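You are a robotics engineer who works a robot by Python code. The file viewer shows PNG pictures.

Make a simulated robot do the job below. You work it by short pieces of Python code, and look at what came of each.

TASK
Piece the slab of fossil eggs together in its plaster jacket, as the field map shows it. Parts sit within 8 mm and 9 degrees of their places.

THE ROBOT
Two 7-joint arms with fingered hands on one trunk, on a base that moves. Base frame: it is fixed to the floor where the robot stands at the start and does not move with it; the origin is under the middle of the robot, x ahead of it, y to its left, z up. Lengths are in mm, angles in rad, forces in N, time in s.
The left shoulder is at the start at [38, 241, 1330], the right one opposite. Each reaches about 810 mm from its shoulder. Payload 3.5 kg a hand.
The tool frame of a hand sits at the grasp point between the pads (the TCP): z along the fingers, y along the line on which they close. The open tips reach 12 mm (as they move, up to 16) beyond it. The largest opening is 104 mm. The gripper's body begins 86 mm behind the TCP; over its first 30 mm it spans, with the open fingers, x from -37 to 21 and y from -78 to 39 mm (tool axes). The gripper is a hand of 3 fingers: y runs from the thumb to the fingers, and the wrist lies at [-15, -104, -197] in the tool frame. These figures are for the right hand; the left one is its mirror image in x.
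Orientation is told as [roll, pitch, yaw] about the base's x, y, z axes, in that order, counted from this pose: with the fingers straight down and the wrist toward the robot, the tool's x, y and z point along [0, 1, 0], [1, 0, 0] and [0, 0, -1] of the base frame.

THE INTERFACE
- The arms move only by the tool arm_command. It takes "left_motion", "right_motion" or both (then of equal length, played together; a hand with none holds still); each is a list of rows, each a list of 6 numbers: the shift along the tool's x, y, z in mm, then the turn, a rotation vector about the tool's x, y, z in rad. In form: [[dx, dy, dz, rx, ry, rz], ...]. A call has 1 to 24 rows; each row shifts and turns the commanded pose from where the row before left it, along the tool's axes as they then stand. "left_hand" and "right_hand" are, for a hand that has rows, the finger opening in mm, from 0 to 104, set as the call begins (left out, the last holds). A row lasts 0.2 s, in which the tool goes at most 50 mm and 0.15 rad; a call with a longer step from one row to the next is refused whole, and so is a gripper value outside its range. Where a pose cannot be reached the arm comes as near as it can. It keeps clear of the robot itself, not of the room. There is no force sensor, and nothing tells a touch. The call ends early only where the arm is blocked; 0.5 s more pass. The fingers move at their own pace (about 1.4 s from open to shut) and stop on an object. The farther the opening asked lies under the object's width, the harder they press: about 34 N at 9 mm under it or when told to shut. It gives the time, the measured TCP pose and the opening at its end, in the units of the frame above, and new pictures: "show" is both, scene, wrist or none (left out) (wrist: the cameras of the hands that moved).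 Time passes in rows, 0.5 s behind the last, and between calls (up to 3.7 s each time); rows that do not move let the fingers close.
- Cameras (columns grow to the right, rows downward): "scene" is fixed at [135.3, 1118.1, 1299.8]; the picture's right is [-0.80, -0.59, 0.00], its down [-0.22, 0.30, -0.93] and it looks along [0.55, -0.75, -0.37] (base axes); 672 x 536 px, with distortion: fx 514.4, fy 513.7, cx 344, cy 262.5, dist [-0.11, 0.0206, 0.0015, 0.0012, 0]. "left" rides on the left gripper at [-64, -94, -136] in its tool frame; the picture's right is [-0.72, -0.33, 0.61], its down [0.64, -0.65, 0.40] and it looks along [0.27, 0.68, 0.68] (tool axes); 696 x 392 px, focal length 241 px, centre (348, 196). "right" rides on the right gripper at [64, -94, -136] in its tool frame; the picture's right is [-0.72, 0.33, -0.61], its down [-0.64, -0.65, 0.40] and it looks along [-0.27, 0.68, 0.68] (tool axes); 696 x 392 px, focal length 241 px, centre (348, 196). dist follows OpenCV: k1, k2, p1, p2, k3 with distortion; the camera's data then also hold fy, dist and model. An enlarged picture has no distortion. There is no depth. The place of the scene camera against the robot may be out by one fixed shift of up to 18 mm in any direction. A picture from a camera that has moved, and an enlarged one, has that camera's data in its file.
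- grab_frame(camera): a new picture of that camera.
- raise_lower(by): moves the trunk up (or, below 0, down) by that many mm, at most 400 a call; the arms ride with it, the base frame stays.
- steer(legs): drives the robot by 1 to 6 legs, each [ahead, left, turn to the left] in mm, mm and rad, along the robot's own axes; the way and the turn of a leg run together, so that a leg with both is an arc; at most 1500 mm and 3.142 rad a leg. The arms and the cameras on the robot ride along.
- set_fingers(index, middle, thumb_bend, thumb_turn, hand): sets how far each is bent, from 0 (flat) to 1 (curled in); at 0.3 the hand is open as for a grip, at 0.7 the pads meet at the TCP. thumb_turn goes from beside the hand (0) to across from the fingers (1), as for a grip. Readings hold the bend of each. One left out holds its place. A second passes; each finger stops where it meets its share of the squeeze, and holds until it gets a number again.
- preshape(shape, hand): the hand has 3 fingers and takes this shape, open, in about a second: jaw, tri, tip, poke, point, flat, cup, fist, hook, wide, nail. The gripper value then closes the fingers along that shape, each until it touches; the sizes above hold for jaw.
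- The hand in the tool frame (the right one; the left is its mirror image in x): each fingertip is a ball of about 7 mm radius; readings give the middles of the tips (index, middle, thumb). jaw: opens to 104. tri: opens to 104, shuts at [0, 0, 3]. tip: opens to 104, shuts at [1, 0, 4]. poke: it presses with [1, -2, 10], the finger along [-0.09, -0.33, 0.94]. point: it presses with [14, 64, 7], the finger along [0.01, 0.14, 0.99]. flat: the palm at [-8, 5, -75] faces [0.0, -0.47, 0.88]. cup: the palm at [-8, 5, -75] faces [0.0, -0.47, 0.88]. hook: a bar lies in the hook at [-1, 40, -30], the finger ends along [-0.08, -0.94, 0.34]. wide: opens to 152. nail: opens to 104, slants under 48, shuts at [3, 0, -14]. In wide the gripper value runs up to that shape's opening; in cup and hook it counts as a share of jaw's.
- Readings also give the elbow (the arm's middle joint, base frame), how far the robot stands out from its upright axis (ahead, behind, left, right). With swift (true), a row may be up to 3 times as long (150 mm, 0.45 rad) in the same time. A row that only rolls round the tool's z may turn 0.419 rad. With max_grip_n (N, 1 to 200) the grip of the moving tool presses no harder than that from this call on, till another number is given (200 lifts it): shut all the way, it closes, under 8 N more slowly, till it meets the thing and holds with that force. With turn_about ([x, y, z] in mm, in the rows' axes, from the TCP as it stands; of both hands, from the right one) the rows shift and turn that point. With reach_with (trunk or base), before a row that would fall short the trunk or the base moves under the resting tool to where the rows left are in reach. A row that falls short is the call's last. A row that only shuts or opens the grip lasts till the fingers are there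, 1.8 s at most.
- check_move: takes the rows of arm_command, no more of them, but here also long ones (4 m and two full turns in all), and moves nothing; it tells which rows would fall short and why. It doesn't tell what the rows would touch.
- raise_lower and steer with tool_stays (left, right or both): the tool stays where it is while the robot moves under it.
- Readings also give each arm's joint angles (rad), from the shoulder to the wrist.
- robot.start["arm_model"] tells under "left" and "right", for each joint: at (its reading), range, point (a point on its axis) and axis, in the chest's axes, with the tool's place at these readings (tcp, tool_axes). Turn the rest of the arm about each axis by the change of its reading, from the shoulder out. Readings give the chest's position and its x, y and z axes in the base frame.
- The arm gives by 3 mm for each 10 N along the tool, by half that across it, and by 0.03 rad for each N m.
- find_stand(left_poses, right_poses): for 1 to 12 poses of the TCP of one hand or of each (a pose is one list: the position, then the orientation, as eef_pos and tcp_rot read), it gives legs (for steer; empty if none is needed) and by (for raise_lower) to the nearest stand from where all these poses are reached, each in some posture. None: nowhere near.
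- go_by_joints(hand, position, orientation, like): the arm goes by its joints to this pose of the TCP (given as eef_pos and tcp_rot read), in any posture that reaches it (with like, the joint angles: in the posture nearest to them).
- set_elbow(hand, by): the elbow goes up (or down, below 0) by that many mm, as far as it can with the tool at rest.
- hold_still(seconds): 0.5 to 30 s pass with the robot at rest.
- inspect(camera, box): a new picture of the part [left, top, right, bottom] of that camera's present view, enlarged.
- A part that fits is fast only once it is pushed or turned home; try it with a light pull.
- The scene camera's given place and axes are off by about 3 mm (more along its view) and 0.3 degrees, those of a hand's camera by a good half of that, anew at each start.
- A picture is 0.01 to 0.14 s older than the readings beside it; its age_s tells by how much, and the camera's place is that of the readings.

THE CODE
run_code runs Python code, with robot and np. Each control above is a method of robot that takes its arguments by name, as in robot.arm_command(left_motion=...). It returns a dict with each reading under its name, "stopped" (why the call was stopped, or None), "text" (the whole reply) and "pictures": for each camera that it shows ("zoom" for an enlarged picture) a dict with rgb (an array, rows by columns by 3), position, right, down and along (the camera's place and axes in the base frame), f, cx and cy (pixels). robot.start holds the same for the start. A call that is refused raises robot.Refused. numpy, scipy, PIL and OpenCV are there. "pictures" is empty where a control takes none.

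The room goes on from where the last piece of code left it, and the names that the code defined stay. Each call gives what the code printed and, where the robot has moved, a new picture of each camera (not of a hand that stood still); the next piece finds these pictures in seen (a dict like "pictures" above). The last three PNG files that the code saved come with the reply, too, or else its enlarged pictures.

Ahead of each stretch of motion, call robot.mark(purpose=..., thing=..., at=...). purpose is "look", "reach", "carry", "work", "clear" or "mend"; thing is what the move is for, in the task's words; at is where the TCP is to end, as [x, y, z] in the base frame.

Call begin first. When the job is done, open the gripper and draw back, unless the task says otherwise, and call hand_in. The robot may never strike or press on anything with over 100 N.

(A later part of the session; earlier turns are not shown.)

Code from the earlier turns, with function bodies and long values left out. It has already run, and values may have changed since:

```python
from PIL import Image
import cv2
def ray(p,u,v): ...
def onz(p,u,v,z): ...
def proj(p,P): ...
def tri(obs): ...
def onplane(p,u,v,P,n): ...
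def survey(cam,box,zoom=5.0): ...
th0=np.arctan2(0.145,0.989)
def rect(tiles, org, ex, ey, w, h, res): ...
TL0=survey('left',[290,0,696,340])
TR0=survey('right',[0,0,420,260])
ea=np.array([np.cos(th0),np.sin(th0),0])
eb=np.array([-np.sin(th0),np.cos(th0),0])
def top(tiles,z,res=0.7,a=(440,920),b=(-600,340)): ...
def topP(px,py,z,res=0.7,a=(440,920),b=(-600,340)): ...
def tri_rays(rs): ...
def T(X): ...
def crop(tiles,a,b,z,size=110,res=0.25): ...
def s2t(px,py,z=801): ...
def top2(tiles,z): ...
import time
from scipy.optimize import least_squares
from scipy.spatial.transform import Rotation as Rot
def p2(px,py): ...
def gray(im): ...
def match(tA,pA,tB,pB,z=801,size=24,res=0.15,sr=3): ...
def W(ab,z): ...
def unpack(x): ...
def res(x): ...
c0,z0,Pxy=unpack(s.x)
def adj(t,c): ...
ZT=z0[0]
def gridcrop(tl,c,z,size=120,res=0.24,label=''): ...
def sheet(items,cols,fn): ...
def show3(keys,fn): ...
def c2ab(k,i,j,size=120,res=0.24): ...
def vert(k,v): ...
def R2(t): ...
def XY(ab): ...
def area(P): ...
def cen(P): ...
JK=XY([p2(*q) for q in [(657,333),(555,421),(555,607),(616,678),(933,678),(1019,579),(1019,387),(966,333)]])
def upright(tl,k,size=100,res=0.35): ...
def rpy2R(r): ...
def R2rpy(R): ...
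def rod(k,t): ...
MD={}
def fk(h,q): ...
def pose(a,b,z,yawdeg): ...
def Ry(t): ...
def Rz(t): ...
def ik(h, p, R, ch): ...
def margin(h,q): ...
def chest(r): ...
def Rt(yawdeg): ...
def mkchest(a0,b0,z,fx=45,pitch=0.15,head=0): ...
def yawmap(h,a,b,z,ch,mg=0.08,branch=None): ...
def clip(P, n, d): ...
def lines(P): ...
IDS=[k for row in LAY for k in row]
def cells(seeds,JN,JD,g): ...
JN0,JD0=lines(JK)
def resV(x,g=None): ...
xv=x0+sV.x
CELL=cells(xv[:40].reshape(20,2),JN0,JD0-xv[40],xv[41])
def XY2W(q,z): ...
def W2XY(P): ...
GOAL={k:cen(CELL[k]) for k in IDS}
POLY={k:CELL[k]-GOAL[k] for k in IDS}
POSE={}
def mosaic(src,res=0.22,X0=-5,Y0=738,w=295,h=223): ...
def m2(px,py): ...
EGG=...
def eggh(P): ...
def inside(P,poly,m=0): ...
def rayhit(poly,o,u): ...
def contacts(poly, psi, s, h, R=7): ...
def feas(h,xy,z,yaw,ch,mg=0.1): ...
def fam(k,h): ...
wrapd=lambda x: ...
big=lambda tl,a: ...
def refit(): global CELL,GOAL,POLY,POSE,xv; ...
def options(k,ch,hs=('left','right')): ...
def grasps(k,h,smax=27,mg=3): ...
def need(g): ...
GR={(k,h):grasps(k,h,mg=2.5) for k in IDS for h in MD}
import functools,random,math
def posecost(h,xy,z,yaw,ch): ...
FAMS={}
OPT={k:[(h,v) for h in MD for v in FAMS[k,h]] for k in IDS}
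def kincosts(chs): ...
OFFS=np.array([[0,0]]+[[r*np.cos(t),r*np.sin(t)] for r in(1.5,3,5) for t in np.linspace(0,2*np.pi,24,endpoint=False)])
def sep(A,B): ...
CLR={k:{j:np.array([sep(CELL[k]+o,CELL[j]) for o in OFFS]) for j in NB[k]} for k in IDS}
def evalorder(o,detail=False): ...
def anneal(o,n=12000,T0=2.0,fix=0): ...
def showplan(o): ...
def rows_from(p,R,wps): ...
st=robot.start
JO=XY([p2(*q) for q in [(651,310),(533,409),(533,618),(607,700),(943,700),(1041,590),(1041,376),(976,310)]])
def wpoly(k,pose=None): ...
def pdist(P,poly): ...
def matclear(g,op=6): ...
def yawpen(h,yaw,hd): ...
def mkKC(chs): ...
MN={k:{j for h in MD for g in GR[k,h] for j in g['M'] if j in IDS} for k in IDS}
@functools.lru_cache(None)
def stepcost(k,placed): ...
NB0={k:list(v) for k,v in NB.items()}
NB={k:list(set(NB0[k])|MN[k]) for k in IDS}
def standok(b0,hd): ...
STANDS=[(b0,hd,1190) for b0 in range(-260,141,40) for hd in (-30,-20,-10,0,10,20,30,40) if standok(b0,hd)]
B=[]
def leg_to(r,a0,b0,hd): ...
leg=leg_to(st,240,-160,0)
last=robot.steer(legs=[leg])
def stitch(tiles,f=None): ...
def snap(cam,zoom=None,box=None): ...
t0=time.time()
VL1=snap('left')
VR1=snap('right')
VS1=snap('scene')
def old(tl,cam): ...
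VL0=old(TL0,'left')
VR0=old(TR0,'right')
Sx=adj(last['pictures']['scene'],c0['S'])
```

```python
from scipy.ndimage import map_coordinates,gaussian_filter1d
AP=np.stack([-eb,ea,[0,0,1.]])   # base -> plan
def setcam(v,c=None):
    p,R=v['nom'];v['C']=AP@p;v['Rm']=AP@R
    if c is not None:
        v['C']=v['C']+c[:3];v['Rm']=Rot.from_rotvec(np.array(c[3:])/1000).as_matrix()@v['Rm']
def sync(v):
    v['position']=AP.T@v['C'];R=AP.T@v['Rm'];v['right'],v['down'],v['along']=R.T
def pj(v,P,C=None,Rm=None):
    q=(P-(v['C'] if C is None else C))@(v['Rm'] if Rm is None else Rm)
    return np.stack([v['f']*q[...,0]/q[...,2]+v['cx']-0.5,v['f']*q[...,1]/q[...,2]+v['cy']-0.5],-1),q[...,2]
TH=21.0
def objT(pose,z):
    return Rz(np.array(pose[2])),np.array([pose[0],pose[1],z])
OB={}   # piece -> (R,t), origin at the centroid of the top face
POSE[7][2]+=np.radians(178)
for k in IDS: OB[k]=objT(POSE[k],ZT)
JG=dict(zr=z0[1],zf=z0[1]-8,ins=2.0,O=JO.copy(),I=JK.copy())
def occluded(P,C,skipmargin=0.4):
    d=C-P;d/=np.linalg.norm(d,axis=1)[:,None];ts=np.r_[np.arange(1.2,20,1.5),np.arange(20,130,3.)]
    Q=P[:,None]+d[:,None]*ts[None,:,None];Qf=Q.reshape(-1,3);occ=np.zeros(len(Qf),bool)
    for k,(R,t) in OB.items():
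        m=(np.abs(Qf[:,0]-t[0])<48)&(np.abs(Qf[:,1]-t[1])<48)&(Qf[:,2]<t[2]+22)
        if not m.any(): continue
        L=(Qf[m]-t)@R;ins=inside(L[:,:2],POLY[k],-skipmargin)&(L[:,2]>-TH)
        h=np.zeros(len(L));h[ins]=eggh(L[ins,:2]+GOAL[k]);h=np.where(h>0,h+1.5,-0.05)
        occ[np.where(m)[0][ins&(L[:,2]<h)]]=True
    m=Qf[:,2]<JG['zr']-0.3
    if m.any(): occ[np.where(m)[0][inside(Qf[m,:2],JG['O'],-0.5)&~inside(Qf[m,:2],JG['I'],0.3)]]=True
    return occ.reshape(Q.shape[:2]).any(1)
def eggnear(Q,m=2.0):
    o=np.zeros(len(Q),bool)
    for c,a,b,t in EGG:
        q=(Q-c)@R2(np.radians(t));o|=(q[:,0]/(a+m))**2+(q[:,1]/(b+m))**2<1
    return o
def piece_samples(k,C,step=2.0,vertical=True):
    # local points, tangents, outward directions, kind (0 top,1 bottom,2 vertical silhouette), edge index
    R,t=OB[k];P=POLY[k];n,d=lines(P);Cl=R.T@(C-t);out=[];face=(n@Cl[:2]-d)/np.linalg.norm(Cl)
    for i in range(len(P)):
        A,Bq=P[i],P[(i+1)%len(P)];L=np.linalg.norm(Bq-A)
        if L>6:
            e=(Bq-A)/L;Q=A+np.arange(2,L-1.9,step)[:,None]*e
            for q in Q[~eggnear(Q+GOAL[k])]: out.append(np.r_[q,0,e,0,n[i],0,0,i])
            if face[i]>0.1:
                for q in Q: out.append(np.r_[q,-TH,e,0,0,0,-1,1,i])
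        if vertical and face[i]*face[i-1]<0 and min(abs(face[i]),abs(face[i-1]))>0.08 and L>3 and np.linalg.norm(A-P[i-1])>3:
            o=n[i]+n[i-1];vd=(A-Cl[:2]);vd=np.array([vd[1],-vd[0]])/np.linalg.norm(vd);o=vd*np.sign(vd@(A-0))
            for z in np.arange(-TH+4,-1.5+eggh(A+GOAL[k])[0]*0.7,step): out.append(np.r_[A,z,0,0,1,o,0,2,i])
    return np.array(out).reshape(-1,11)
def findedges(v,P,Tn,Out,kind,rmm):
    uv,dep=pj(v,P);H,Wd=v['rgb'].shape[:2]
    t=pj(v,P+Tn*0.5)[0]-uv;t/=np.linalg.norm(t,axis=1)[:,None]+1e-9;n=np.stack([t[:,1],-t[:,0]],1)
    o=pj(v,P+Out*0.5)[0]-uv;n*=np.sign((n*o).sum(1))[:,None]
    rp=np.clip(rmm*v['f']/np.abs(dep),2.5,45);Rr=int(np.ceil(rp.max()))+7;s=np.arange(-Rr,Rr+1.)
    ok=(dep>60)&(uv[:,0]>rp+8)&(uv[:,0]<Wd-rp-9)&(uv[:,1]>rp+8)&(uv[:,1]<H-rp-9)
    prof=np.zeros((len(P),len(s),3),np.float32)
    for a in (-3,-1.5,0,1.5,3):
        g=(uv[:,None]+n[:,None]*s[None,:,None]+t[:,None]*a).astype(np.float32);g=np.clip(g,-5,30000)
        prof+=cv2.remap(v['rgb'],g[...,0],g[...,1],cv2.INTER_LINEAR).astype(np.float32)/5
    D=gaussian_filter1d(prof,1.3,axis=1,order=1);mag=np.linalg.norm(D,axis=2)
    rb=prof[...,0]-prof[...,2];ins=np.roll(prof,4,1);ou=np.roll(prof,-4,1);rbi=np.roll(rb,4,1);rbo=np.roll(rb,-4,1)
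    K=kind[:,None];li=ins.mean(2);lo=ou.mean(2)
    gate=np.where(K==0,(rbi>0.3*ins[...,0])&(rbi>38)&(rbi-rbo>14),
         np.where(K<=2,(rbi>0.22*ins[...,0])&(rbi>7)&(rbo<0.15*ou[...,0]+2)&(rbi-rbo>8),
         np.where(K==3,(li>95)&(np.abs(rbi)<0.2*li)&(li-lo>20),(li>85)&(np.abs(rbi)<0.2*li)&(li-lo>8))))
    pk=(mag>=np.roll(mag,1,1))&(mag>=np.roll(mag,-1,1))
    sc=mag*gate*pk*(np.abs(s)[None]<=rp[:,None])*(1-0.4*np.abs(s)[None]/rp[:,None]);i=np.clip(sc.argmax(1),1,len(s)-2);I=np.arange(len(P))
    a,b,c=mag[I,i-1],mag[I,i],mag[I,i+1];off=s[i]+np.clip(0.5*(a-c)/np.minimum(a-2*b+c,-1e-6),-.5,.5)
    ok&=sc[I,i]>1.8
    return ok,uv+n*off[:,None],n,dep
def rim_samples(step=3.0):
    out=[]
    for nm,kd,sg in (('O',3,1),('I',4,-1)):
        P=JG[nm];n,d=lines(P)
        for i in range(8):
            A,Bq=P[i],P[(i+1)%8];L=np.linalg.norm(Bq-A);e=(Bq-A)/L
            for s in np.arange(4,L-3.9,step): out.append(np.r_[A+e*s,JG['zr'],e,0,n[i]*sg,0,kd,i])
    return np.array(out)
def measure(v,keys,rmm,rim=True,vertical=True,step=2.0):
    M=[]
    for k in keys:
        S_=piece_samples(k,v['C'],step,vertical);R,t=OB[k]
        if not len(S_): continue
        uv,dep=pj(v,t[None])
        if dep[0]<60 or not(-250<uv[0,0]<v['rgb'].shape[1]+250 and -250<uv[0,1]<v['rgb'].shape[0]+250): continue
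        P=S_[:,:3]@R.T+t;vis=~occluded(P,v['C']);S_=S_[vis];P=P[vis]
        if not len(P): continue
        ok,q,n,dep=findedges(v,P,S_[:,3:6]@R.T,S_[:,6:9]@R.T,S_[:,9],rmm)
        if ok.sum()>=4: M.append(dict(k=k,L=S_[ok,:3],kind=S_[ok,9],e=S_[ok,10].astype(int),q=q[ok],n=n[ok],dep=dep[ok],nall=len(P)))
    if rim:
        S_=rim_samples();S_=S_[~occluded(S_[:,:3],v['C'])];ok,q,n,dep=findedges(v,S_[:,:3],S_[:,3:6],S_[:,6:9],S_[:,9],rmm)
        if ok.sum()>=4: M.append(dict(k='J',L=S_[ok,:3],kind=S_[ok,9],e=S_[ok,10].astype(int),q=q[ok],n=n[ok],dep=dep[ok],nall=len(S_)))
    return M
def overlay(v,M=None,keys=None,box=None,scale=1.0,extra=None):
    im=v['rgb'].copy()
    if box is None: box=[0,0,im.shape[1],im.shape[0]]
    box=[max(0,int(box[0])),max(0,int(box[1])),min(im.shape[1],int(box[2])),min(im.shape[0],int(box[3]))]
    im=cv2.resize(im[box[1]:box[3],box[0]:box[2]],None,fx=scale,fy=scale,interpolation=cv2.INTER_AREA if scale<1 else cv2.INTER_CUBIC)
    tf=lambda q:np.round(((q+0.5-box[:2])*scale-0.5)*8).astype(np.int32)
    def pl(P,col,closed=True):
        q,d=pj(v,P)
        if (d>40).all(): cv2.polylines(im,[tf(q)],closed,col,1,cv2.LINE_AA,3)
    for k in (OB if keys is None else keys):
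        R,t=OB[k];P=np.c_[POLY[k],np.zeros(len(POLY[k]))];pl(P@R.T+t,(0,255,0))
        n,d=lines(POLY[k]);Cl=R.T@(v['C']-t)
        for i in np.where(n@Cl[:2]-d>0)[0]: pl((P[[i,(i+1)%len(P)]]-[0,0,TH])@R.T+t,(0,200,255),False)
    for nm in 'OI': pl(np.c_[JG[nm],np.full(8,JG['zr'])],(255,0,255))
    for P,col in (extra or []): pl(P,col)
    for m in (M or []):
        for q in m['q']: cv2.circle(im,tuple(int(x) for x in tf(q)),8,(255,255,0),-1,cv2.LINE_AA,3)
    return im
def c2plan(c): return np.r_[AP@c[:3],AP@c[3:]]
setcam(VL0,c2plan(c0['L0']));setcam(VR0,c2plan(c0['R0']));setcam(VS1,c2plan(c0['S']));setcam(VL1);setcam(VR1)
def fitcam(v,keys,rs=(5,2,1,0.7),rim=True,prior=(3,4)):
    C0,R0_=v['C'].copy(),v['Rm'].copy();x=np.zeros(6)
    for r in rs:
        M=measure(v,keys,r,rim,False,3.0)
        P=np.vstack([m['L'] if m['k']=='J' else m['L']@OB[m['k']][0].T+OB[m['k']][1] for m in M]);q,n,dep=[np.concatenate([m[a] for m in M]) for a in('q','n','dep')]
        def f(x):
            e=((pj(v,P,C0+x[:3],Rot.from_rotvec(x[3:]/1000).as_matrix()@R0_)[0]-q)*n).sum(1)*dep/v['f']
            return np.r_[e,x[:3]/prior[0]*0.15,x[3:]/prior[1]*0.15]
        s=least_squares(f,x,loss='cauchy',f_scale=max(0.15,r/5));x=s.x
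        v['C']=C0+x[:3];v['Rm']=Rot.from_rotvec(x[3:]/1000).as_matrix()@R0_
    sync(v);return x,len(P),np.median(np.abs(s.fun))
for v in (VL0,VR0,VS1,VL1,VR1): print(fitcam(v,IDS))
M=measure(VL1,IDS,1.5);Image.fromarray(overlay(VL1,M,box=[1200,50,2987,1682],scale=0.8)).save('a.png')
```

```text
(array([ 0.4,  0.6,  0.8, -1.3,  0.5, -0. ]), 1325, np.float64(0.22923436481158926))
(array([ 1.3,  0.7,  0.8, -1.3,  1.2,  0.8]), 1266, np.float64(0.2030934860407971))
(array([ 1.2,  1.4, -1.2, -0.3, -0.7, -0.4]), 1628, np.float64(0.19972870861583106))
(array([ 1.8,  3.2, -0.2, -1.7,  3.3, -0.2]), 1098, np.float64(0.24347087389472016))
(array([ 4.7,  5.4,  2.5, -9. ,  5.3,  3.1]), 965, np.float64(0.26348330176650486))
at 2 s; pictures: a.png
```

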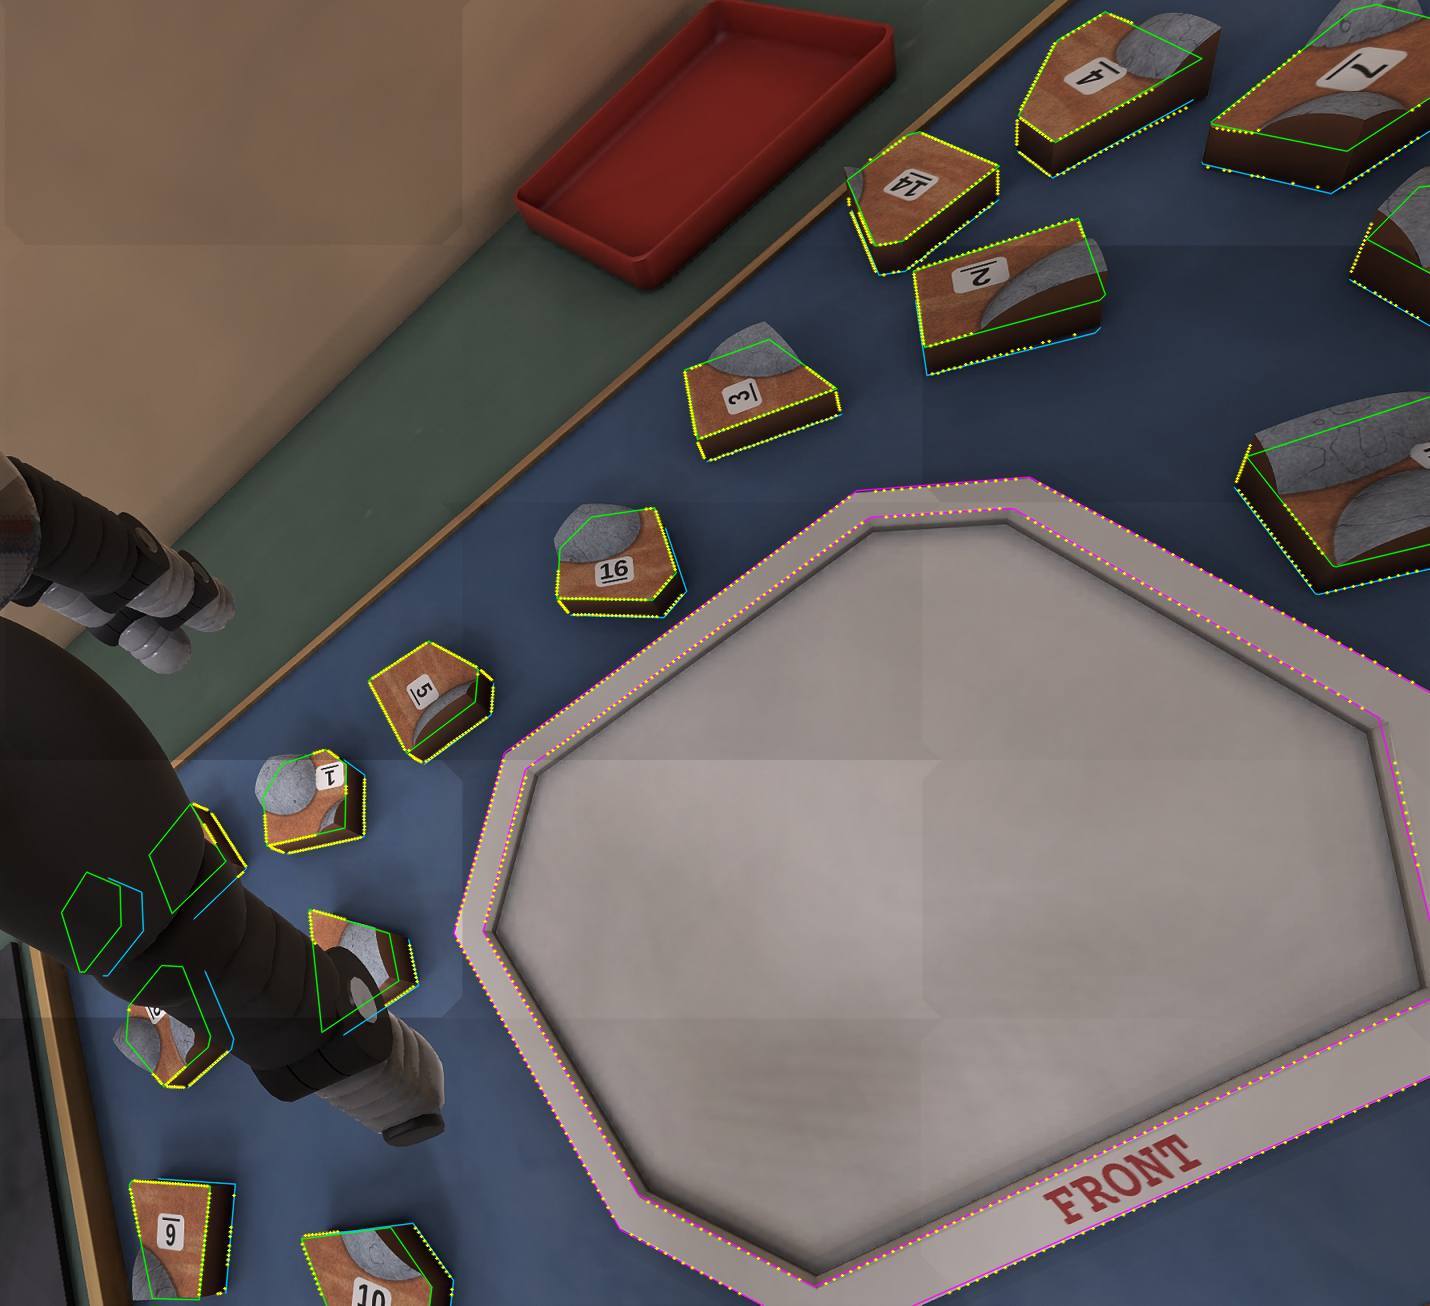

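```python
SEED=xv[:40].reshape(20,2).copy();GAP=xv[41];DEL=xv[40]
JA=np.arctan2(JN0[:,1],JN0[:,0]);JC=np.array([142.,627.]);JDc=JD0-JN0@JC;JWID=13.4
def jl(JA,JDc): n=np.stack([np.cos(JA),np.sin(JA)],1);return n,JDc+n@JC
def poly_from(n,d): return np.array([np.linalg.solve(n[[i-1,i]],d[[i-1,i]]) for i in range(len(n))])
def alllines(seeds,JA,JDc,g,dl):
    n,d=jl(JA,JDc);V=seeds[None]-seeds[:,None];V=V/(np.linalg.norm(V,axis=2)[...,None]+1e-9);D=(V*(seeds[None]+seeds[:,None])/2).sum(2)-g/2
    D[np.arange(20),np.arange(20)]=1e6
    return np.concatenate([V,np.tile(n,(20,1,1))],1),np.concatenate([D,np.tile(d-dl-g/2,(20,1))],1)
HE={'left':np.zeros(6),'right':np.zeros(6),'scene':np.zeros(6)}
def campose(v,he,nz):
    p,R=v['nom'];p=AP@p;R=AP@R
    return p+R@he[:3]+nz[:3],Rot.from_rotvec(nz[3:]/1000).as_matrix()@R@Rot.from_rotvec(he[3:]/1000).as_matrix()
def rebuild():
    global CELL,GOAL,POLY
    n,d=jl(JA,JDc);JG['I']=poly_from(n,d);JG['O']=poly_from(n,d+JWID)
    CELL=cells(SEED,n,d-DEL,GAP);G2={k:cen(CELL[k]) for k in IDS}
    for k in IDS:
        R,t=OB[k];OB[k]=(R,t+R@np.r_[G2[k]-GOAL[k],0]);POSE[k]=np.r_[OB[k][1][:2],np.arctan2(R[1,0],R[0,0])]
    GOAL=G2;POLY={k:CELL[k]-GOAL[k] for k in IDS}
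def globalfit(views,rmm):
    global SEED,JA,JDc,GAP,DEL,JWID,ZT,TH
    LN,LD=alllines(SEED,JA,JDc,GAP,DEL);D=[]
    for v in views:
        M=measure(v,v.get('keys',IDS),rmm,True,False,3.0);pc=[m for m in M if m['k']!='J'];J=[m for m in M if m['k']=='J'][0]
        ki=np.concatenate([np.full(len(m['L']),IDS.index(m['k'])) for m in pc]);Q=np.vstack([m['L'][:,:2]+GOAL[m['k']] for m in pc]);kd=np.concatenate([m['kind'] for m in pc])
        li=np.abs((LN[ki]*Q[:,None]).sum(2)-LD[ki]).argmin(1)
        al=pc+[J];D.append(dict(ki=ki,Q=Q,kd=kd,li=li,J=J,q=np.vstack([m['q'] for m in al]),n=np.vstack([m['n'] for m in al]),w=np.concatenate([m['dep']/v['f']*np.where(m['kind']==1,0.6,1) for m in al])*(0.6 if v['cam']=='scene' else 1)))
    G=np.array([GOAL[k] for k in IDS]);PS=np.array([POSE[k] for k in IDS])
    def up(x):
        return dict(seed=SEED+x[:40].reshape(20,2),JA=JA+x[40:48]/100,JD=JDc+x[48:56],g=GAP+x[56],dl=DEL+x[57],w=JWID+x[58],zt=ZT+x[59],th=TH+x[60],zr=JG['zr']+x[61],ps=PS+x[62:122].reshape(20,3)/[1,1,30],
          he={h:HE[h]+x[122+6*i:128+6*i] for i,h in enumerate(HE)},nz=[v['nz']+x[140+6*i:146+6*i] for i,v in enumerate(views)])
    def f(x):
        u=up(x);LN,LD=alllines(u['seed'],u['JA'],u['JD'],u['g'],u['dl']);jn,jd=jl(u['JA'],u['JD']);r=[]
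        for v,d,nz in zip(views,D,u['nz']):
            n=LN[d['ki'],d['li']];Q=d['Q']-n*((n*d['Q']).sum(1)-LD[d['ki'],d['li']])[:,None]-G[d['ki']];p=u['ps'][d['ki']];c,s=np.cos(p[:,2]),np.sin(p[:,2])
            P=np.stack([c*Q[:,0]-s*Q[:,1]+p[:,0],s*Q[:,0]+c*Q[:,1]+p[:,1],u['zt']-u['th']*d['kd']],1)
            J=d['J'];n=jn[J['e']];Q=J['L'][:,:2];Q=Q-n*((n*Q).sum(1)-jd[J['e']]-u['w']*(J['kind']==3))[:,None]
            P=np.vstack([P,np.c_[Q,np.full(len(Q),u['zr'])]]);C,Rm=campose(v,u['he'][v['cam']],nz)
            e=((pj(v,P,C,Rm)[0]-d['q'])*d['n']).sum(1)*d['w'];fs=max(0.15,rmm/5)
            r.append(np.sign(e)*fs*np.sqrt(np.log1p((e/fs)**2))/0.3)
            r.append(nz/([1,1,1,1.5,1.5,1.5] if v['cam']!='scene' else 0.05))
        for h in HE: r.append(u['he'][h]/([8,8,8,4,4,4] if h=='scene' else [2,2,2,2.5,2.5,2.5]))
        r.append(x[:122]*0.05)
        return np.concatenate(r)
    s=least_squares(f,np.zeros(140+6*len(views)),method='lm',max_nfev=1500);u=up(s.x)
    SEED,JA,JDc,GAP,DEL,JWID,ZT,TH=u['seed'],u['JA'],u['JD'],u['g'],u['dl'],u['w'],u['zt'],u['th'];JG['zr']=u['zr'];HE.update(u['he'])
    for i,k in enumerate(IDS): OB[k]=objT(u['ps'][i],ZT)
    for v,nz in zip(views,u['nz']): v['nz']=nz;v['C'],v['Rm']=campose(v,HE[v['cam']],nz);sync(v)
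    rebuild();sd=np.sqrt(np.diag(np.linalg.inv(s.jac.T@s.jac)))
    print(f'gap {GAP:.2f} del {DEL:.2f} w {JWID:.2f} ZT {ZT:.2f}±{sd[59]:.1f} TH {TH:.2f} zr {JG["zr"]:.2f} med {np.median(np.abs(s.fun))*0.3:.3f} n {len(s.fun)}')
VIEWS=[VL0,VR0,VS1,VL1,VR1]
for v in VIEWS:
    p,R=v['nom'];v['nz']=np.r_[v['C']-AP@p,Rot.from_matrix(v['Rm']@(AP@R).T).as_rotvec()*1000]
t0=time.time()
for r in (4,2.5,1.5,1.0,0.8): globalfit(VIEWS,r)
print(time.time()-t0,HE,[v['nz'] for v in VIEWS],np.degrees(JA),JG['I'])
```

```text
gap 0.53 del 3.02 w 13.34 ZT 807.70±1.8 TH 20.86 zr 808.56 med 0.082 n 6617
gap 0.60 del 2.93 w 13.28 ZT 808.53±1.9 TH 20.82 zr 809.38 med 0.073 n 6537
gap 0.66 del 2.83 w 13.29 ZT 808.67±1.9 TH 20.81 zr 809.51 med 0.068 n 6549
gap 0.68 del 2.77 w 13.29 ZT 808.75±1.9 TH 20.82 zr 809.59 med 0.063 n 6514
gap 0.68 del 2.76 w 13.30 ZT 808.76±1.9 TH 20.82 zr 809.60 med 0.060 n 6545
65.77831077575684 {'left': array([ 0.6,  1.2,  0.5,  1. , -3.9,  1.6]), 'right': array([ 0.8, -0.7, -0.6,  1.4, -2.8,  0.5]), 'scene': array([10.9, -4.6,  7.4,  0.1,  0.6,  5.7])} [array([-0.8, -0. , -0.6,  0.6,  0.6,  0.2]), array([-0.4, -0.3,  0.4,  0.5,  0.2, -0.1]), array([ 0., -0.,  0.,  0.,  0., -0.]), array([ 0.7, -0. ,  0.3,  0.6,  0.5, -0.3]), array([ 0.3,  0.4, -0.1, -0.8,  0.7,  0.7])] [ 129.9 -179.9 -138.6  -89.8  -42.1    0.2   45.2   90.2] [[ 63.9 726.7]
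 [  2.2 675. ]
 [  2.4 562.7]
 [ 39.1 521.1]
 [226.7 521.6]
 [278.2 578.5]
 [277.8 695.8]
 [246.1 727.2]]
at 2 s; pictures: none, as the robot has not moved
```

```python
def around(v,P,mm):
    q,d=pj(v,np.array(P,float)[None]);r=mm*v['f']/d[0];return [q[0,0]-r,q[0,1]-r,q[0,0]+r,q[0,1]+r]
def rawcrop(v,P,mm,px=450):
    b=[int(x) for x in around(v,P,mm)];im=Image.fromarray(v['rgb']).crop(b);return im.resize((px,px),Image.BICUBIC)
items=[rawcrop(VL0,[*JG['I'][7],805],18),rawcrop(VL1,[*JG['I'][7],805],18),rawcrop(VL1,[*JG['I'][3],805],18),rawcrop(VS1,[*JG['I'][5],805],25),rawcrop(VL0,OB[15][1]-[15,10,12],28),rawcrop(VS1,OB[10][1]-[12,10,12],32)]
sheet(items,3,'a.png')
# profiles across the inner rim
for nm,v in (('L0',VL0),('R0',VR0),('L1',VL1),('R1',VR1),('S',VS1)):
    for i in (1,3,5,7):
        n,d=lines(JG['I']);A,Bq=JG['I'][i],JG['I'][(i+1)%8];s=np.arange(-2,30,0.1);pr=[]
        for t in np.linspace(0.3,0.7,30):
            P=np.c_[(A+(Bq-A)*t)-n[i]*s[:,None],np.full(len(s),JG['zr'])];q=pj(v,P)[0];pr.append(map_coordinates(v['rgb'][...,1].astype(float),[q[:,1],q[:,0]],order=1))
        pr=np.mean(pr,0);D=gaussian_filter1d(pr,3,order=1)*10;pk=[(round(s[j],1),round(D[j])) for j in range(1,len(s)-1) if abs(D[j])>6 and abs(D[j])>=abs(D[j-1]) and abs(D[j])>abs(D[j+1])]
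        if pr.min()>5: print(nm,i,'slope',round((d[i]-n[i]@v['C'][:2])/(v['C'][2]-JG['zr']),3),[(float(a),b) for a,b in pk])
```

```text
L0 1 slope -0.017 [(0.1, -55), (1.9, -21), (2.7, 9), (5.0, 10), (6.2, 8)]
L0 3 slope -0.554 [(-0.4, -36), (0.4, 13), (6.4, 6)]
L0 5 slope 0.72 [(-1.2, 7), (0.2, -15), (4.3, -22), (5.3, -29), (7.4, -7), (8.3, 59), (10.5, 8)]
L0 7 slope 1.077 [(0.0, -14), (5.7, -19), (6.7, -26), (10.3, -10), (11.4, 65)]
R0 1 slope 0.514 [(0.3, -36), (4.4, -34), (6.7, 39), (9.8, 16)]
R0 3 slope -0.637 [(-0.4, -23)]
R0 5 slope 0.186 [(0.0, -15), (2.8, -31), (3.9, 24), (5.6, 6)]
R0 7 slope 1.158 [(0.1, -11), (6.9, -20), (12.1, 36)]
L1 1 slope 0.285 [(0.0, -48), (3.4, -42), (4.8, 28), (6.6, 16), (7.8, 17)]
L1 3 slope 0.043 [(-0.8, -18), (0.1, -38), (2.1, -46), (2.9, 24), (6.3, 13)]
L1 5 slope 0.418 [(0.0, -17), (3.9, -37), (5.8, 54), (7.2, 9), (10.6, 6)]
L1 7 slope 0.481 [(-0.1, -20), (4.2, -40), (5.5, -11), (6.4, 59), (8.0, 8)]
R1 5 slope -0.123 [(-0.1, -19), (1.4, -11), (6.6, 8)]
R1 7 slope 0.485 [(-0.1, -17), (4.1, -34), (6.4, 45), (8.4, 6)]
S 1 slope -2.19 [(0.0, -10)]
S 3 slope -0.463 [(0.0, -39), (1.1, 10), (2.4, 8)]
S 5 slope 2.752 [(11.1, -8), (13.8, -9), (25.8, 26)]
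S 7 slope 0.88 [(-0.1, -17), (5.9, -23), (8.4, -6), (9.8, 43), (11.9, 7)]
at 2 s; pictures: a.png
```

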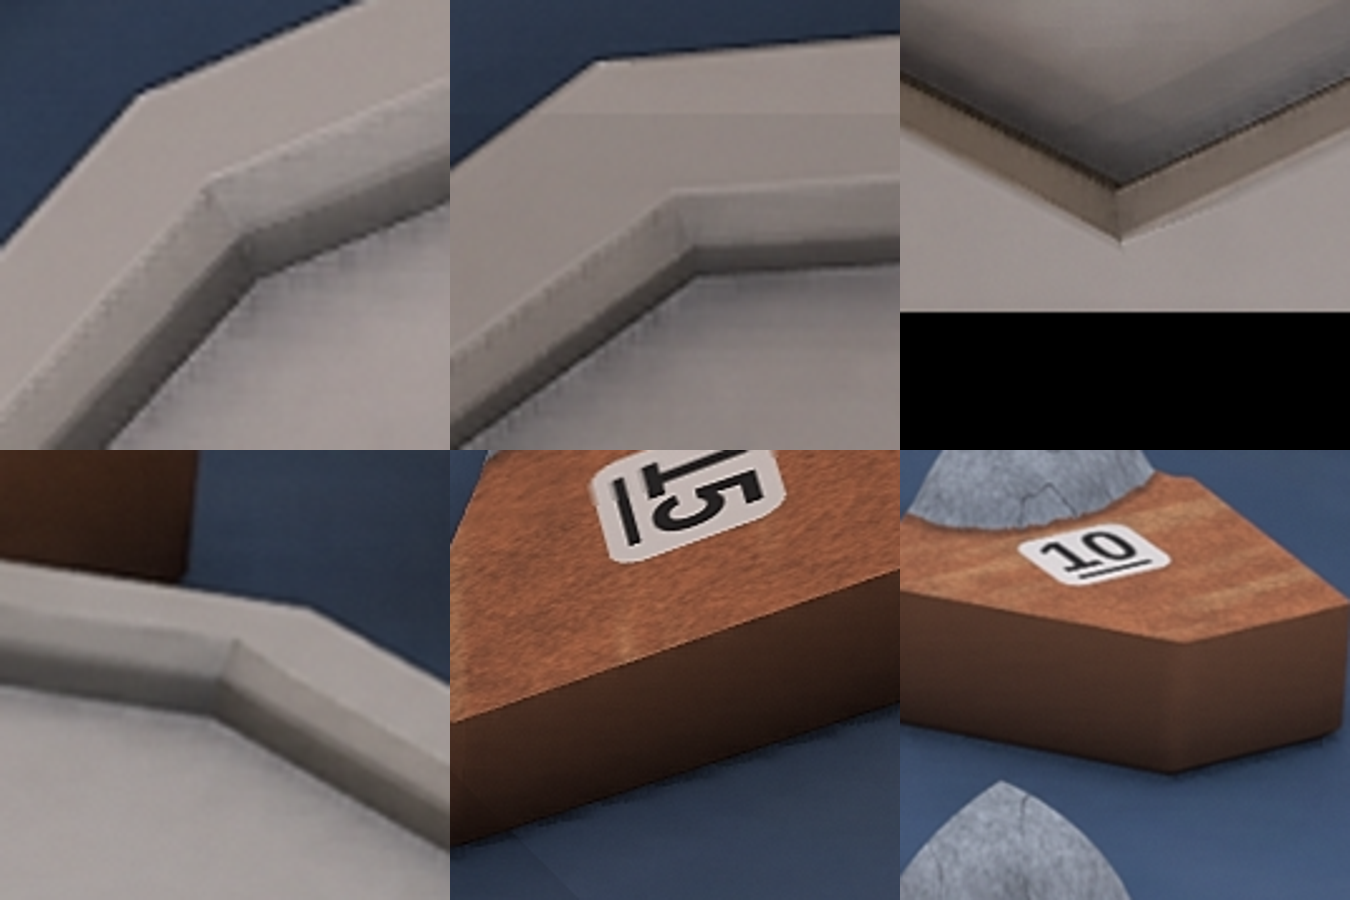

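```python
JG['zf']=JG['zr']-8.7
def mosaic2(src,res=0.22,X0=-5,Y0=735,w=292,h=222):
    im=np.zeros((int(h/res),int(w/res),3),np.uint8);X,Y=np.meshgrid(X0+np.arange(im.shape[1])*res,Y0-np.arange(im.shape[0])*res);Q=np.stack([X,Y],-1).reshape(-1,2)
    for k in IDS:
        v=src(k);R,t=OB[k];m=inside(Q,CELL[k]);q=pj(v,np.c_[Q[m]-GOAL[k],np.zeros(m.sum())]@R.T+t)[0]
        im.reshape(-1,3)[m]=np.stack([map_coordinates(v['rgb'][...,c],[q[:,1],q[:,0]],order=1) for c in range(3)],1)
    tt=np.linspace(0,2*np.pi,90)
    for c,a,b,t in EGG:
        P=np.stack([a*np.cos(tt),b*np.sin(tt)],1)@R2(np.radians(t)).T+c;cv2.polylines(im,[np.round((P-[X0,Y0])*[1,-1]/res).astype(np.int32)],True,(0,255,0))
    return im
srcA={1:VL1,5:VL1,16:VR1,3:VR1,14:VR1,2:VR1,4:VR1,7:VR1,17:VR1,11:VR1,15:VR1,20:VL0,10:VL0,6:VL1}
Image.fromarray(mosaic2(lambda k:srcA.get(k,VS1))).save('a.png')
for k in IDS: print(k,POSE[k][:2],round(np.degrees(POSE[k][2]),1),GOAL[k],end=' | ')
```

```text
17 [430.2 677.6] 150.5 [ 50.9 686.2] | 13 [-245.1  536.5] 160.4 [ 93.  698.5] | 19 [-143.4  814.5] -79.2 [142.5 700.5] | 9 [523.7 677.1] -9.9 [192.7 697.3] | 4 [456.3 834. ] 72.0 [242.4 695.4] | 14 [384.6 854.6] 88.1 [ 29.7 648.7] | 16 [163.2 792. ] -34.2 [ 86.6 644.1] | 11 [344.9 631.2] 162.1 [137.6 652.6] | 7 [472.2 755.3] -179.9 [190.  645.5] | 2 [356.6 779.7] 141.1 [247.  649.4] | 3 [265.9 823.1] 62.8 [ 26.7 599.7] | 12 [-227.7  824.7] 109.2 [ 76.6 597.6] | 18 [-191.9  732.7] -79.9 [133.  602.1] | 1 [-50.8 793.9] 154.0 [190.3 597.9] | 15 [379.5 543.1] -137.0 [249.7 603.6] | 10 [-125.4  574. ] -37.6 [ 44.8 553. ] | 5 [ 42.7 800.7] -93.9 [ 97.8 549.7] | 8 [519.6 541.5] 120.9 [148.1 551.6] | 6 [-224.5  638.4] 154.9 [195.  545.8] | 20 [-69.8 699.8] -158.8 [233.6 563.5] |
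at 2 s; pictures: a.png
```

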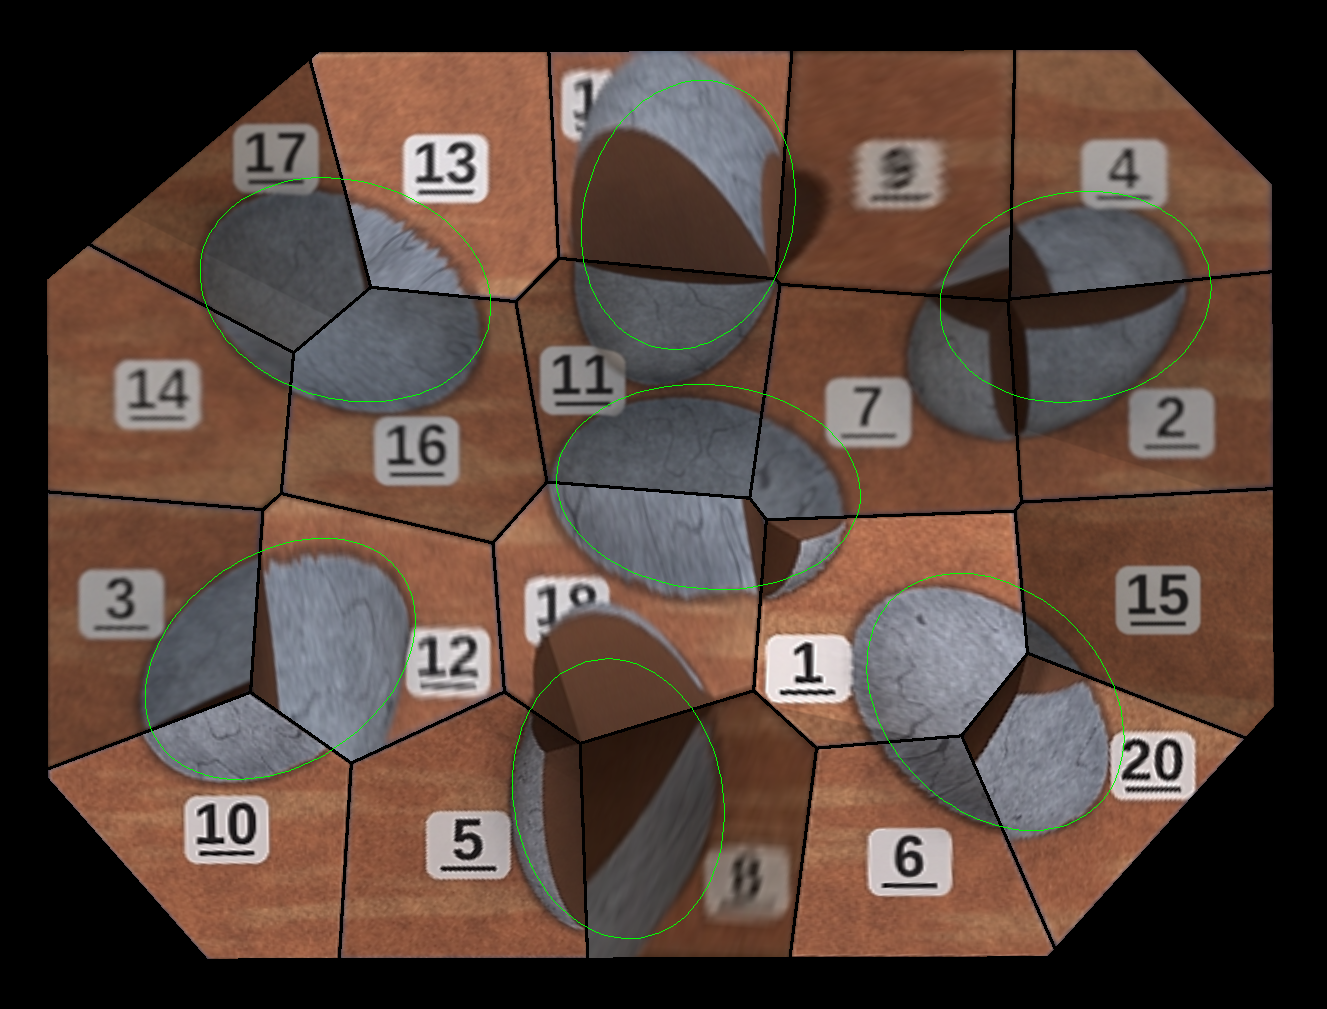

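```python
m3=lambda px,py:np.array([-5+px*0.22,735-py*0.22])
EP=[[(210,308),(290,391),(385,413),(455,393),(481,340),(466,295),(420,236),(350,197),(290,187),(230,205)],
[(574,262),(775,278),(640,386),(590,340),(720,352),(788,172),(783,262)],
[(1110,205),(1187,282),(1020,437),(907,360),(930,297),(1012,228),(1140,372),(1170,228),(950,427)],
[(548,483),(680,396),(845,517),(765,597),(690,599),(600,557),(765,412),(600,410)],
[(258,565),(142,715),(230,783),(325,748),(412,612),(335,555),(170,640)],
[(528,712),(516,800),(585,930),(705,707),(718,770)],
[(930,587),(852,670),(897,742),(1003,835),(1108,750),(1080,670),(1025,618),(1060,830),(870,605)]]
def fe(x):
    r=[]
    for i,pts in enumerate(EP):
        q=(np.array([m3(*p) for p in pts])-x[2+3*i:4+3*i])@R2(x[4+3*i]);r+=list((np.sqrt((q[:,0]/x[0])**2+(q[:,1]/x[1])**2)-1)*25)
    return np.array(r)
x0=np.r_[33,22.5,np.array([np.r_[m3(*c),np.radians(t)] for c,t in [((340,300),-25),((683,240),70),((1047,322),28),((697,497),-10),((277,668),33),((615,792),80),((982,710),-43)]]).ravel()]
s=least_squares(fe,x0);print(s.x[:2],np.abs(s.fun).max(),np.degrees(s.x[4::3]))
EGG=[(s.x[2+3*i:4+3*i],s.x[0],s.x[1],np.degrees(s.x[4+3*i])) for i in range(7)]
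robot.mark(purpose='reach',thing='pieces of the egg slab',at=[633,43,928])
last=robot.raise_lower(by=-140);print(last['text'])
```

```text
[33.2 21.8] 2.671794405504091 [-28.8  67.2  31.9 -13.2  33.3  86.1 -44.8]
time_s: 4.5
left_eef_pos: [632.9, 42.6, 928.3]
left_tcp_rot: [0.0, 0.001, 0.148]
left_grip_width: 103.6
left_shape: jaw
left_bend: [0.3, 0.3, 0.3, 0.97]
left_fingertips: [[-6.1, 58.5, 3.2], [10.4, 58.7, 4.1], [-0.1, -58.5, 2.2]]
left_joint angles: [0.298, -0.101, -0.463, 2.433, -0.323, -2.007, 0.237]
left_elbow: [369.3, 92.7, 896.7]
right_eef_pos: [682.7, -293.1, 920.2]
right_tcp_rot: [-0.001, 0.026, 0.147]
right_grip_width: 103.6
right_shape: jaw
right_bend: [0.3, 0.3, 0.3, 0.97]
right_fingertips: [[6.2, 57.8, 3.1], [-11.0, 58.7, 3.6], [0.0, -59.2, 1.9]]
right_joint angles: [0.267, 0.3, -0.12, 2.512, 0.222, -1.967, 0.339]
right_elbow: [441.7, -427.5, 904.9]
trunk travel left (down, up): [-286.0, 468.0]
robot x, y, heading: [259.8, -125.0, 0.15]
stands out: [471.0, 240.0, 298.0, 386.0]
chest position: [306.9, -119.6, 1192.0]
chest axes: [[0.9796, 0.1459, -0.1384], [-0.1473, 0.9891, 0.0], [0.1369, 0.0204, 0.9904]]
at 5 s; pictures: scene, right, left
```

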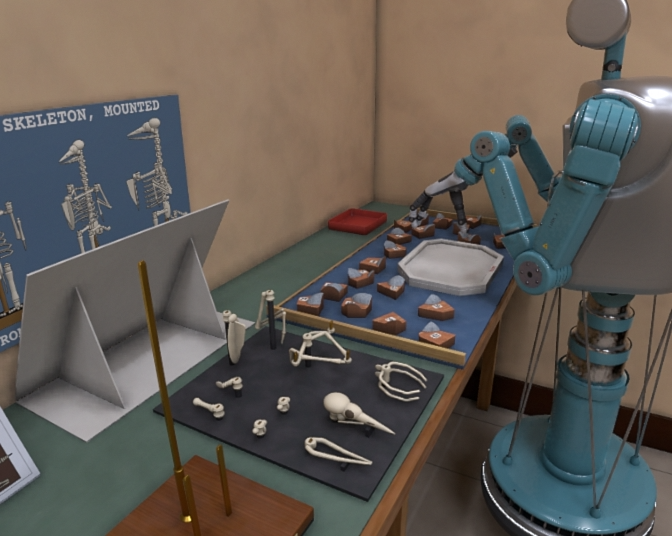

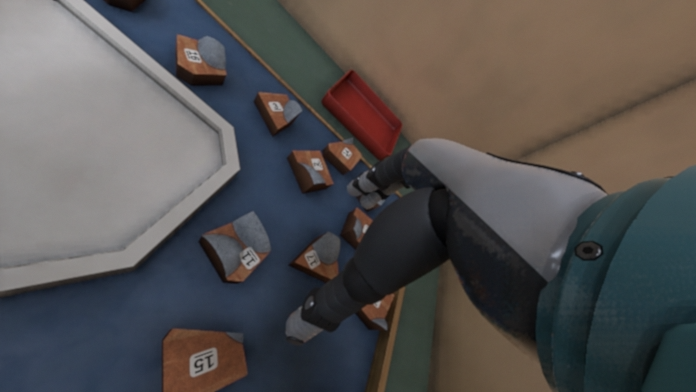

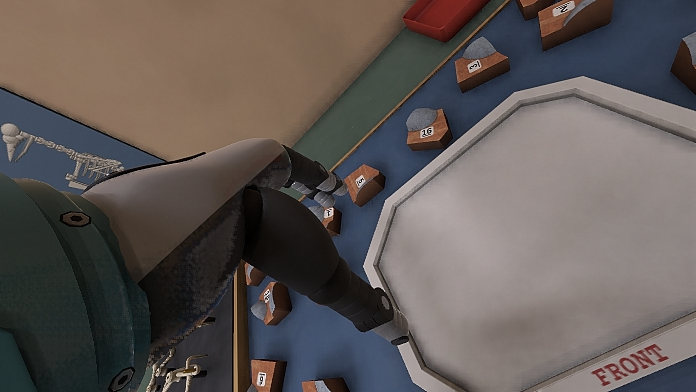

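```python
def newview(cam,keys=None,box=None,zoom=None,rs=(4,2,1,0.7)):
    v=snap(cam,zoom,box);v['nz']=np.zeros(6);v['C'],v['Rm']=campose(v,HE[cam],v['nz']);sync(v)
    if keys is not None: v['keys']=keys
    o=fitcam(v,keys or IDS,rs);C0,R0_=campose(v,HE[cam],np.zeros(6));v['nz']=np.r_[v['C']-C0,Rot.from_matrix(v['Rm']@R0_.T).as_rotvec()*1000];v['fit']=o
    print(cam,'corr',v['nz'],o[1],round(o[2],3));return v
VL2=newview('left',zoom=3.4);VR2=newview('right',box=[0,0,420,392],zoom=3.4)
VIEWS+=[VL2,VR2]
for r in (1.0,0.8): globalfit(VIEWS,r)
print(HE,[v['nz'] for v in VIEWS]);JG['zf']=JG['zr']-8.7
def replan_geometry():
    global GR,FAMS,OPT,CLR,MN,NB,JO
    JO=JG['O'];NB=dict(NB0)
    GR={(k,h):grasps(k,h,mg=2.5) for k in IDS for h in MD};FAMS={}
    for kh in GR:
        d={}
        for g in GR[kh]: g['H']=need(g);g['M']=matclear(g);d.setdefault(g['faces'],[]).append(g)
        FAMS[kh]=list(d.values())
    OPT={k:[(h,v) for h in MD for v in FAMS[k,h]] for k in IDS}
    CLR={k:{j:np.array([sep(CELL[k]+o,CELL[j]) for o in OFFS]) for j in NB0[k]} for k in IDS}
    MN={k:{j for h in MD for g in GR[k,h] for j in g['M'] if j in IDS} for k in IDS};NB={k:list(set(NB0[k])|MN[k]) for k in IDS}
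replan_geometry()
for k in IDS:
    print(k,'th',round(np.degrees(POSE[k][2])))
    for v in FAMS[k,'right']:
        g=min(v,key=lambda g:sum(max(0,x-8) for x in g['H'].values())+0.25*abs(g['s']))
        print('   ',f"psi {g['psi']:.0f} pick {wrapd(g['psi']+np.degrees(POSE[k][2])):.0f} skew {g['skew']:.0f} s {g['s']:.0f} ({v[0]['s']:.0f}..{v[-1]['s']:.0f}) mg {g['mg']:.0f}",{j:round(x) for j,x in g['H'].items()},{j:round(x) for j,x in g['M'].items()} or '')
```

```text
left corr [ 1.5 -0.4 -0.5  0.5  0.6 -0.4] 755 0.053
right corr [ 0.5 -0.1  0.3  2.   1.1  1.1] 717 0.061
gap 0.65 del 2.83 w 13.28 ZT 808.82±1.7 TH 20.75 zr 809.66 med 0.061 n 8053
gap 0.65 del 2.81 w 13.28 ZT 808.84±1.7 TH 20.75 zr 809.69 med 0.058 n 8060
{'left': array([ 0.9,  1.3,  0.4,  1. , -4.3,  1.6]), 'right': array([ 0.6, -0.8, -0.8,  2.3, -2.8,  0.5]), 'scene': array([11.2, -4.5,  7.1,  0.1,  0.3,  5.6])} [array([-1.2,  0.2, -0.5,  0.4,  0.5,  0.4]), array([-0.5, -0.3,  0.2, -0. ,  0. , -0.3]), array([ 0., -0.,  0.,  0.,  0., -0.]), array([ 0.2,  0. ,  0.5,  0.5,  0.3, -0.1]), array([ 0.1,  0.4, -0.2, -1.3,  0.4,  0.4]), array([ 0.9, -0.2, -0.3,  0.3,  0.4, -0.3]), array([ 0.3, -0. ,  0.3,  1.3,  0.6,  0.7])]
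17 th 151
    psi 40 pick -170 skew 1 s 0 (-7..9) mg 10 {16: 22} 
13 th 160
    psi -87 pick 73 skew 12 s 14 (-7..14) mg 4 {17: 8, 19: 10} {'rail': -12}
    psi 0 pick 161 skew -6 s -8 (-8..14) mg 3 {16: 14} {'rail': -2}
    psi 105 pick -95 skew -12 s -14 (-14..12) mg 3 {17: 11, 19: 8} {'rail': -12}
    psi 174 pick -25 skew 6 s 2 (0..9) mg 5 {16: 22} 
19 th -79
    psi -94 pick -173 skew 7 s 0 (-11..14) mg 14 {13: 8, 9: 11} 
    psi 0 pick -79 skew -6 s 0 (-12..14) mg 15 {11: 21} 
    psi 93 pick 14 skew -7 s 0 (-10..12) mg 13 {13: 8, 9: 8} 
    psi 175 pick 95 skew 6 s 0 (-8..14) mg 11 {11: 21} 
9 th -10
    psi -91 pick -101 skew -3 s 14 (-13..14) mg 7 {19: 15, 4: 8} {'rail': 2}
    psi 0 pick -10 skew -4 s 3 (-11..14) mg 14 {7: 8} 
    psi 86 pick 76 skew 3 s -11 (-11..14) mg 3 {19: 18, 4: 8} {'rail': 4}
    psi 176 pick 166 skew 4 s -6 (-10..14) mg 7 {7: 8} 
4 th 72
    psi 0 pick 72 skew 6 s 11 (11..14) mg 3 {2: 22} {14: -2}
    psi 89 pick 161 skew 2 s 3 (3..14) mg 3 {9: 9} 
    psi -174 pick -102 skew -6 s 0 (-13..3) mg 6 {2: 22} {14: 1}
14 th 88
    psi -95 pick -7 skew 5 s -5 (-5..2) mg 3 {16: 16, 12: 7} 
    psi -28 pick 60 skew 23 s 6 (-8..6) mg 3 {17: 19, 3: 8} {4: -1}
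    psi 90 pick 178 skew -5 s 10 (-5..12) mg 5 {16: 8} 
    psi 175 pick -97 skew -23 s 0 (-8..14) mg 11 {17: 8, 3: 8} {4: 1}
16 th -34
    psi -80 pick -114 skew -15 s 7 (-6..11) mg 7 {14: 8, 11: 12} 
    psi -6 pick -40 skew -8 s -5 (-5..4) mg 3 {13: 17, 11: 4, 12: 10} 
    psi 85 pick 51 skew 15 s 5 (3..8) mg 5 {17: 14, 14: 15, 11: 18} 
    psi 167 pick 133 skew 8 s 8 (-11..11) mg 7 {13: 8, 12: 15} 
11 th 162
    psi -98 pick 64 skew 18 s 5 (-9..7) mg 5 {13: 8, 16: 15, 7: 14} 
    psi -5 pick 157 skew 1 s 13 (-12..13) mg 3 {13: 7, 19: 22, 18: 16} 
    psi 100 pick -98 skew -18 s 10 (-7..10) mg 3 {16: 9, 7: 8, 18: 4} 
    psi 175 pick -23 skew -1 s -6 (-6..14) mg 3 {19: 21, 16: 4, 18: 21} 
7 th -180
    psi -86 pick 94 skew -12 s 8 (-9..12) mg 7 {11: 12, 2: 22} 
    psi -4 pick 176 skew 6 s 1 (-11..14) mg 15 {9: 13, 1: 8} {4: 3}
    psi 82 pick -98 skew 12 s 6 (-9..12) mg 9 {11: 20, 2: 8} 
    psi -178 pick 2 skew -6 s 5 (-13..14) mg 16 {9: 8, 1: 10} {4: 3}
2 th 141
    psi -90 pick 51 skew 4 s -8 (-8..14) mg 3 {7: 16, 15: 2} 
    psi 6 pick 147 skew -3 s -14 (-14..14) mg 5 {4: 16, 15: 8} 
    psi 94 pick -125 skew -4 s 0 (-7..14) mg 10 {7: 21} 
    psi -177 pick -36 skew 3 s 14 (-14..14) mg 7 {4: 10, 15: 8} {14: 3}
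3 th 63
    psi -94 pick -31 skew 4 s 1 (-1..14) mg 5 {12: 22} 
    psi -5 pick 58 skew 25 s 0 (-10..13) mg 13 {14: 8, 10: 8} 
    psi 90 pick 153 skew -4 s -13 (-13..14) mg 3 {12: 16} 
    psi -159 pick -96 skew -25 s -5 (-5..7) mg 3 {14: 8, 10: 18} 
12 th 109
    psi -86 pick 24 skew -8 s 7 (-3..7) mg 3 {16: 4, 3: 18, 18: 8} 
    psi -13 pick 96 skew -22 s 3 (3..14) mg 3 {16: 8, 10: 11, 5: 4} 
    psi 86 pick -164 skew 8 s -10 (-10..7) mg 3 {14: 7, 3: 17, 18: 8} 
    psi 145 pick -106 skew 22 s 3 (1..5) mg 5 {16: 8, 10: 21} 
18 th -80
    psi -94 pick -174 skew 9 s -3 (-3..7) mg 3 {12: 8, 1: 12, 8: 5} 
    psi -5 pick -84 skew 22 s -1 (-11..2) mg 7 {11: 22, 8: 22} 
    psi 94 pick 15 skew -9 s 6 (-2..8) mg 5 {12: 8, 1: 8, 5: 3} 
    psi -163 pick 117 skew -22 s -2 (-4..12) mg 5 {16: 5, 11: 16, 8: 22} 
1 th 154
    psi -85 pick 69 skew -9 s 13 (5..13) mg 3 {7: 3, 2: 6, 18: 18, 15: 8} 
    psi 2 pick 156 skew 3 s -3 (-12..13) mg 12 {7: 8, 6: 15} 
    psi 86 pick -120 skew 9 s -5 (-7..0) mg 5 {18: 22, 15: 11} 
    psi -175 pick -21 skew -3 s -1 (-4..5) mg 6 {7: 8, 8: 4, 6: 17} 
15 th -137
    psi -90 pick 133 skew 5 s 9 (-9..14) mg 9 {1: 8} 
    psi 3 pick -134 skew -24 s 0 (-12..14) mg 15 {2: 8, 20: 8} 
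    psi 95 pick -42 skew -5 s -8 (-8..1) mg 3 {7: 7, 1: 17} 
    psi 159 pick 22 skew 24 s 9 (-8..9) mg 3 {2: 8, 20: 17} 
10 th -38
    psi -35 pick -73 skew -13 s 0 (0..4) mg 3 {12: 22, 5: 5} 
    psi 21 pick -17 skew -21 s 14 (-1..14) mg 3 {3: 17} 
    psi 131 pick 94 skew 13 s 3 (-14..3) mg 3 {12: 16, 5: 5} 
5 th -94
    psi 25 pick -69 skew -25 s -7 (-7..7) mg 3 {12: 14, 18: 5} 
    psi 87 pick -7 skew 5 s 14 (-2..14) mg 7 {10: 8, 8: 16} 
    psi -180 pick 86 skew 25 s 0 (-14..2) mg 6 {12: 8} 
    psi -88 pick 178 skew -5 s 0 (-12..12) mg 15 {10: 8, 8: 22} 
8 th 121
    psi 17 pick 138 skew -17 s 0 (-6..9) mg 10 {18: 20} 
    psi 92 pick -147 skew -9 s 0 (-7..14) mg 10 {5: 20, 6: 8} 
    psi -180 pick -59 skew 17 s 6 (-10..8) mg 5 {18: 8, 1: 4} 
    psi -97 pick 24 skew 9 s 0 (-10..12) mg 13 {5: 19, 6: 8} 
6 th 155
    psi 5 pick 160 skew -5 s 9 (1..9) mg 3 {1: 20, 8: 4} 
    psi -180 pick -25 skew 5 s -12 (-12..8) mg 3 {1: 13} 
20 th -159
    psi -132 pick 69 skew 3 s 0 (-8..9) mg 11 {1: 22} 
    psi 51 pick -107 skew -3 s 0 (0..0) mg 3 {1: 22, 15: 14, 6: 17}
at 5 s; pictures: 177_zoom.png, 178_zoom.png, 179_zoom.png
```

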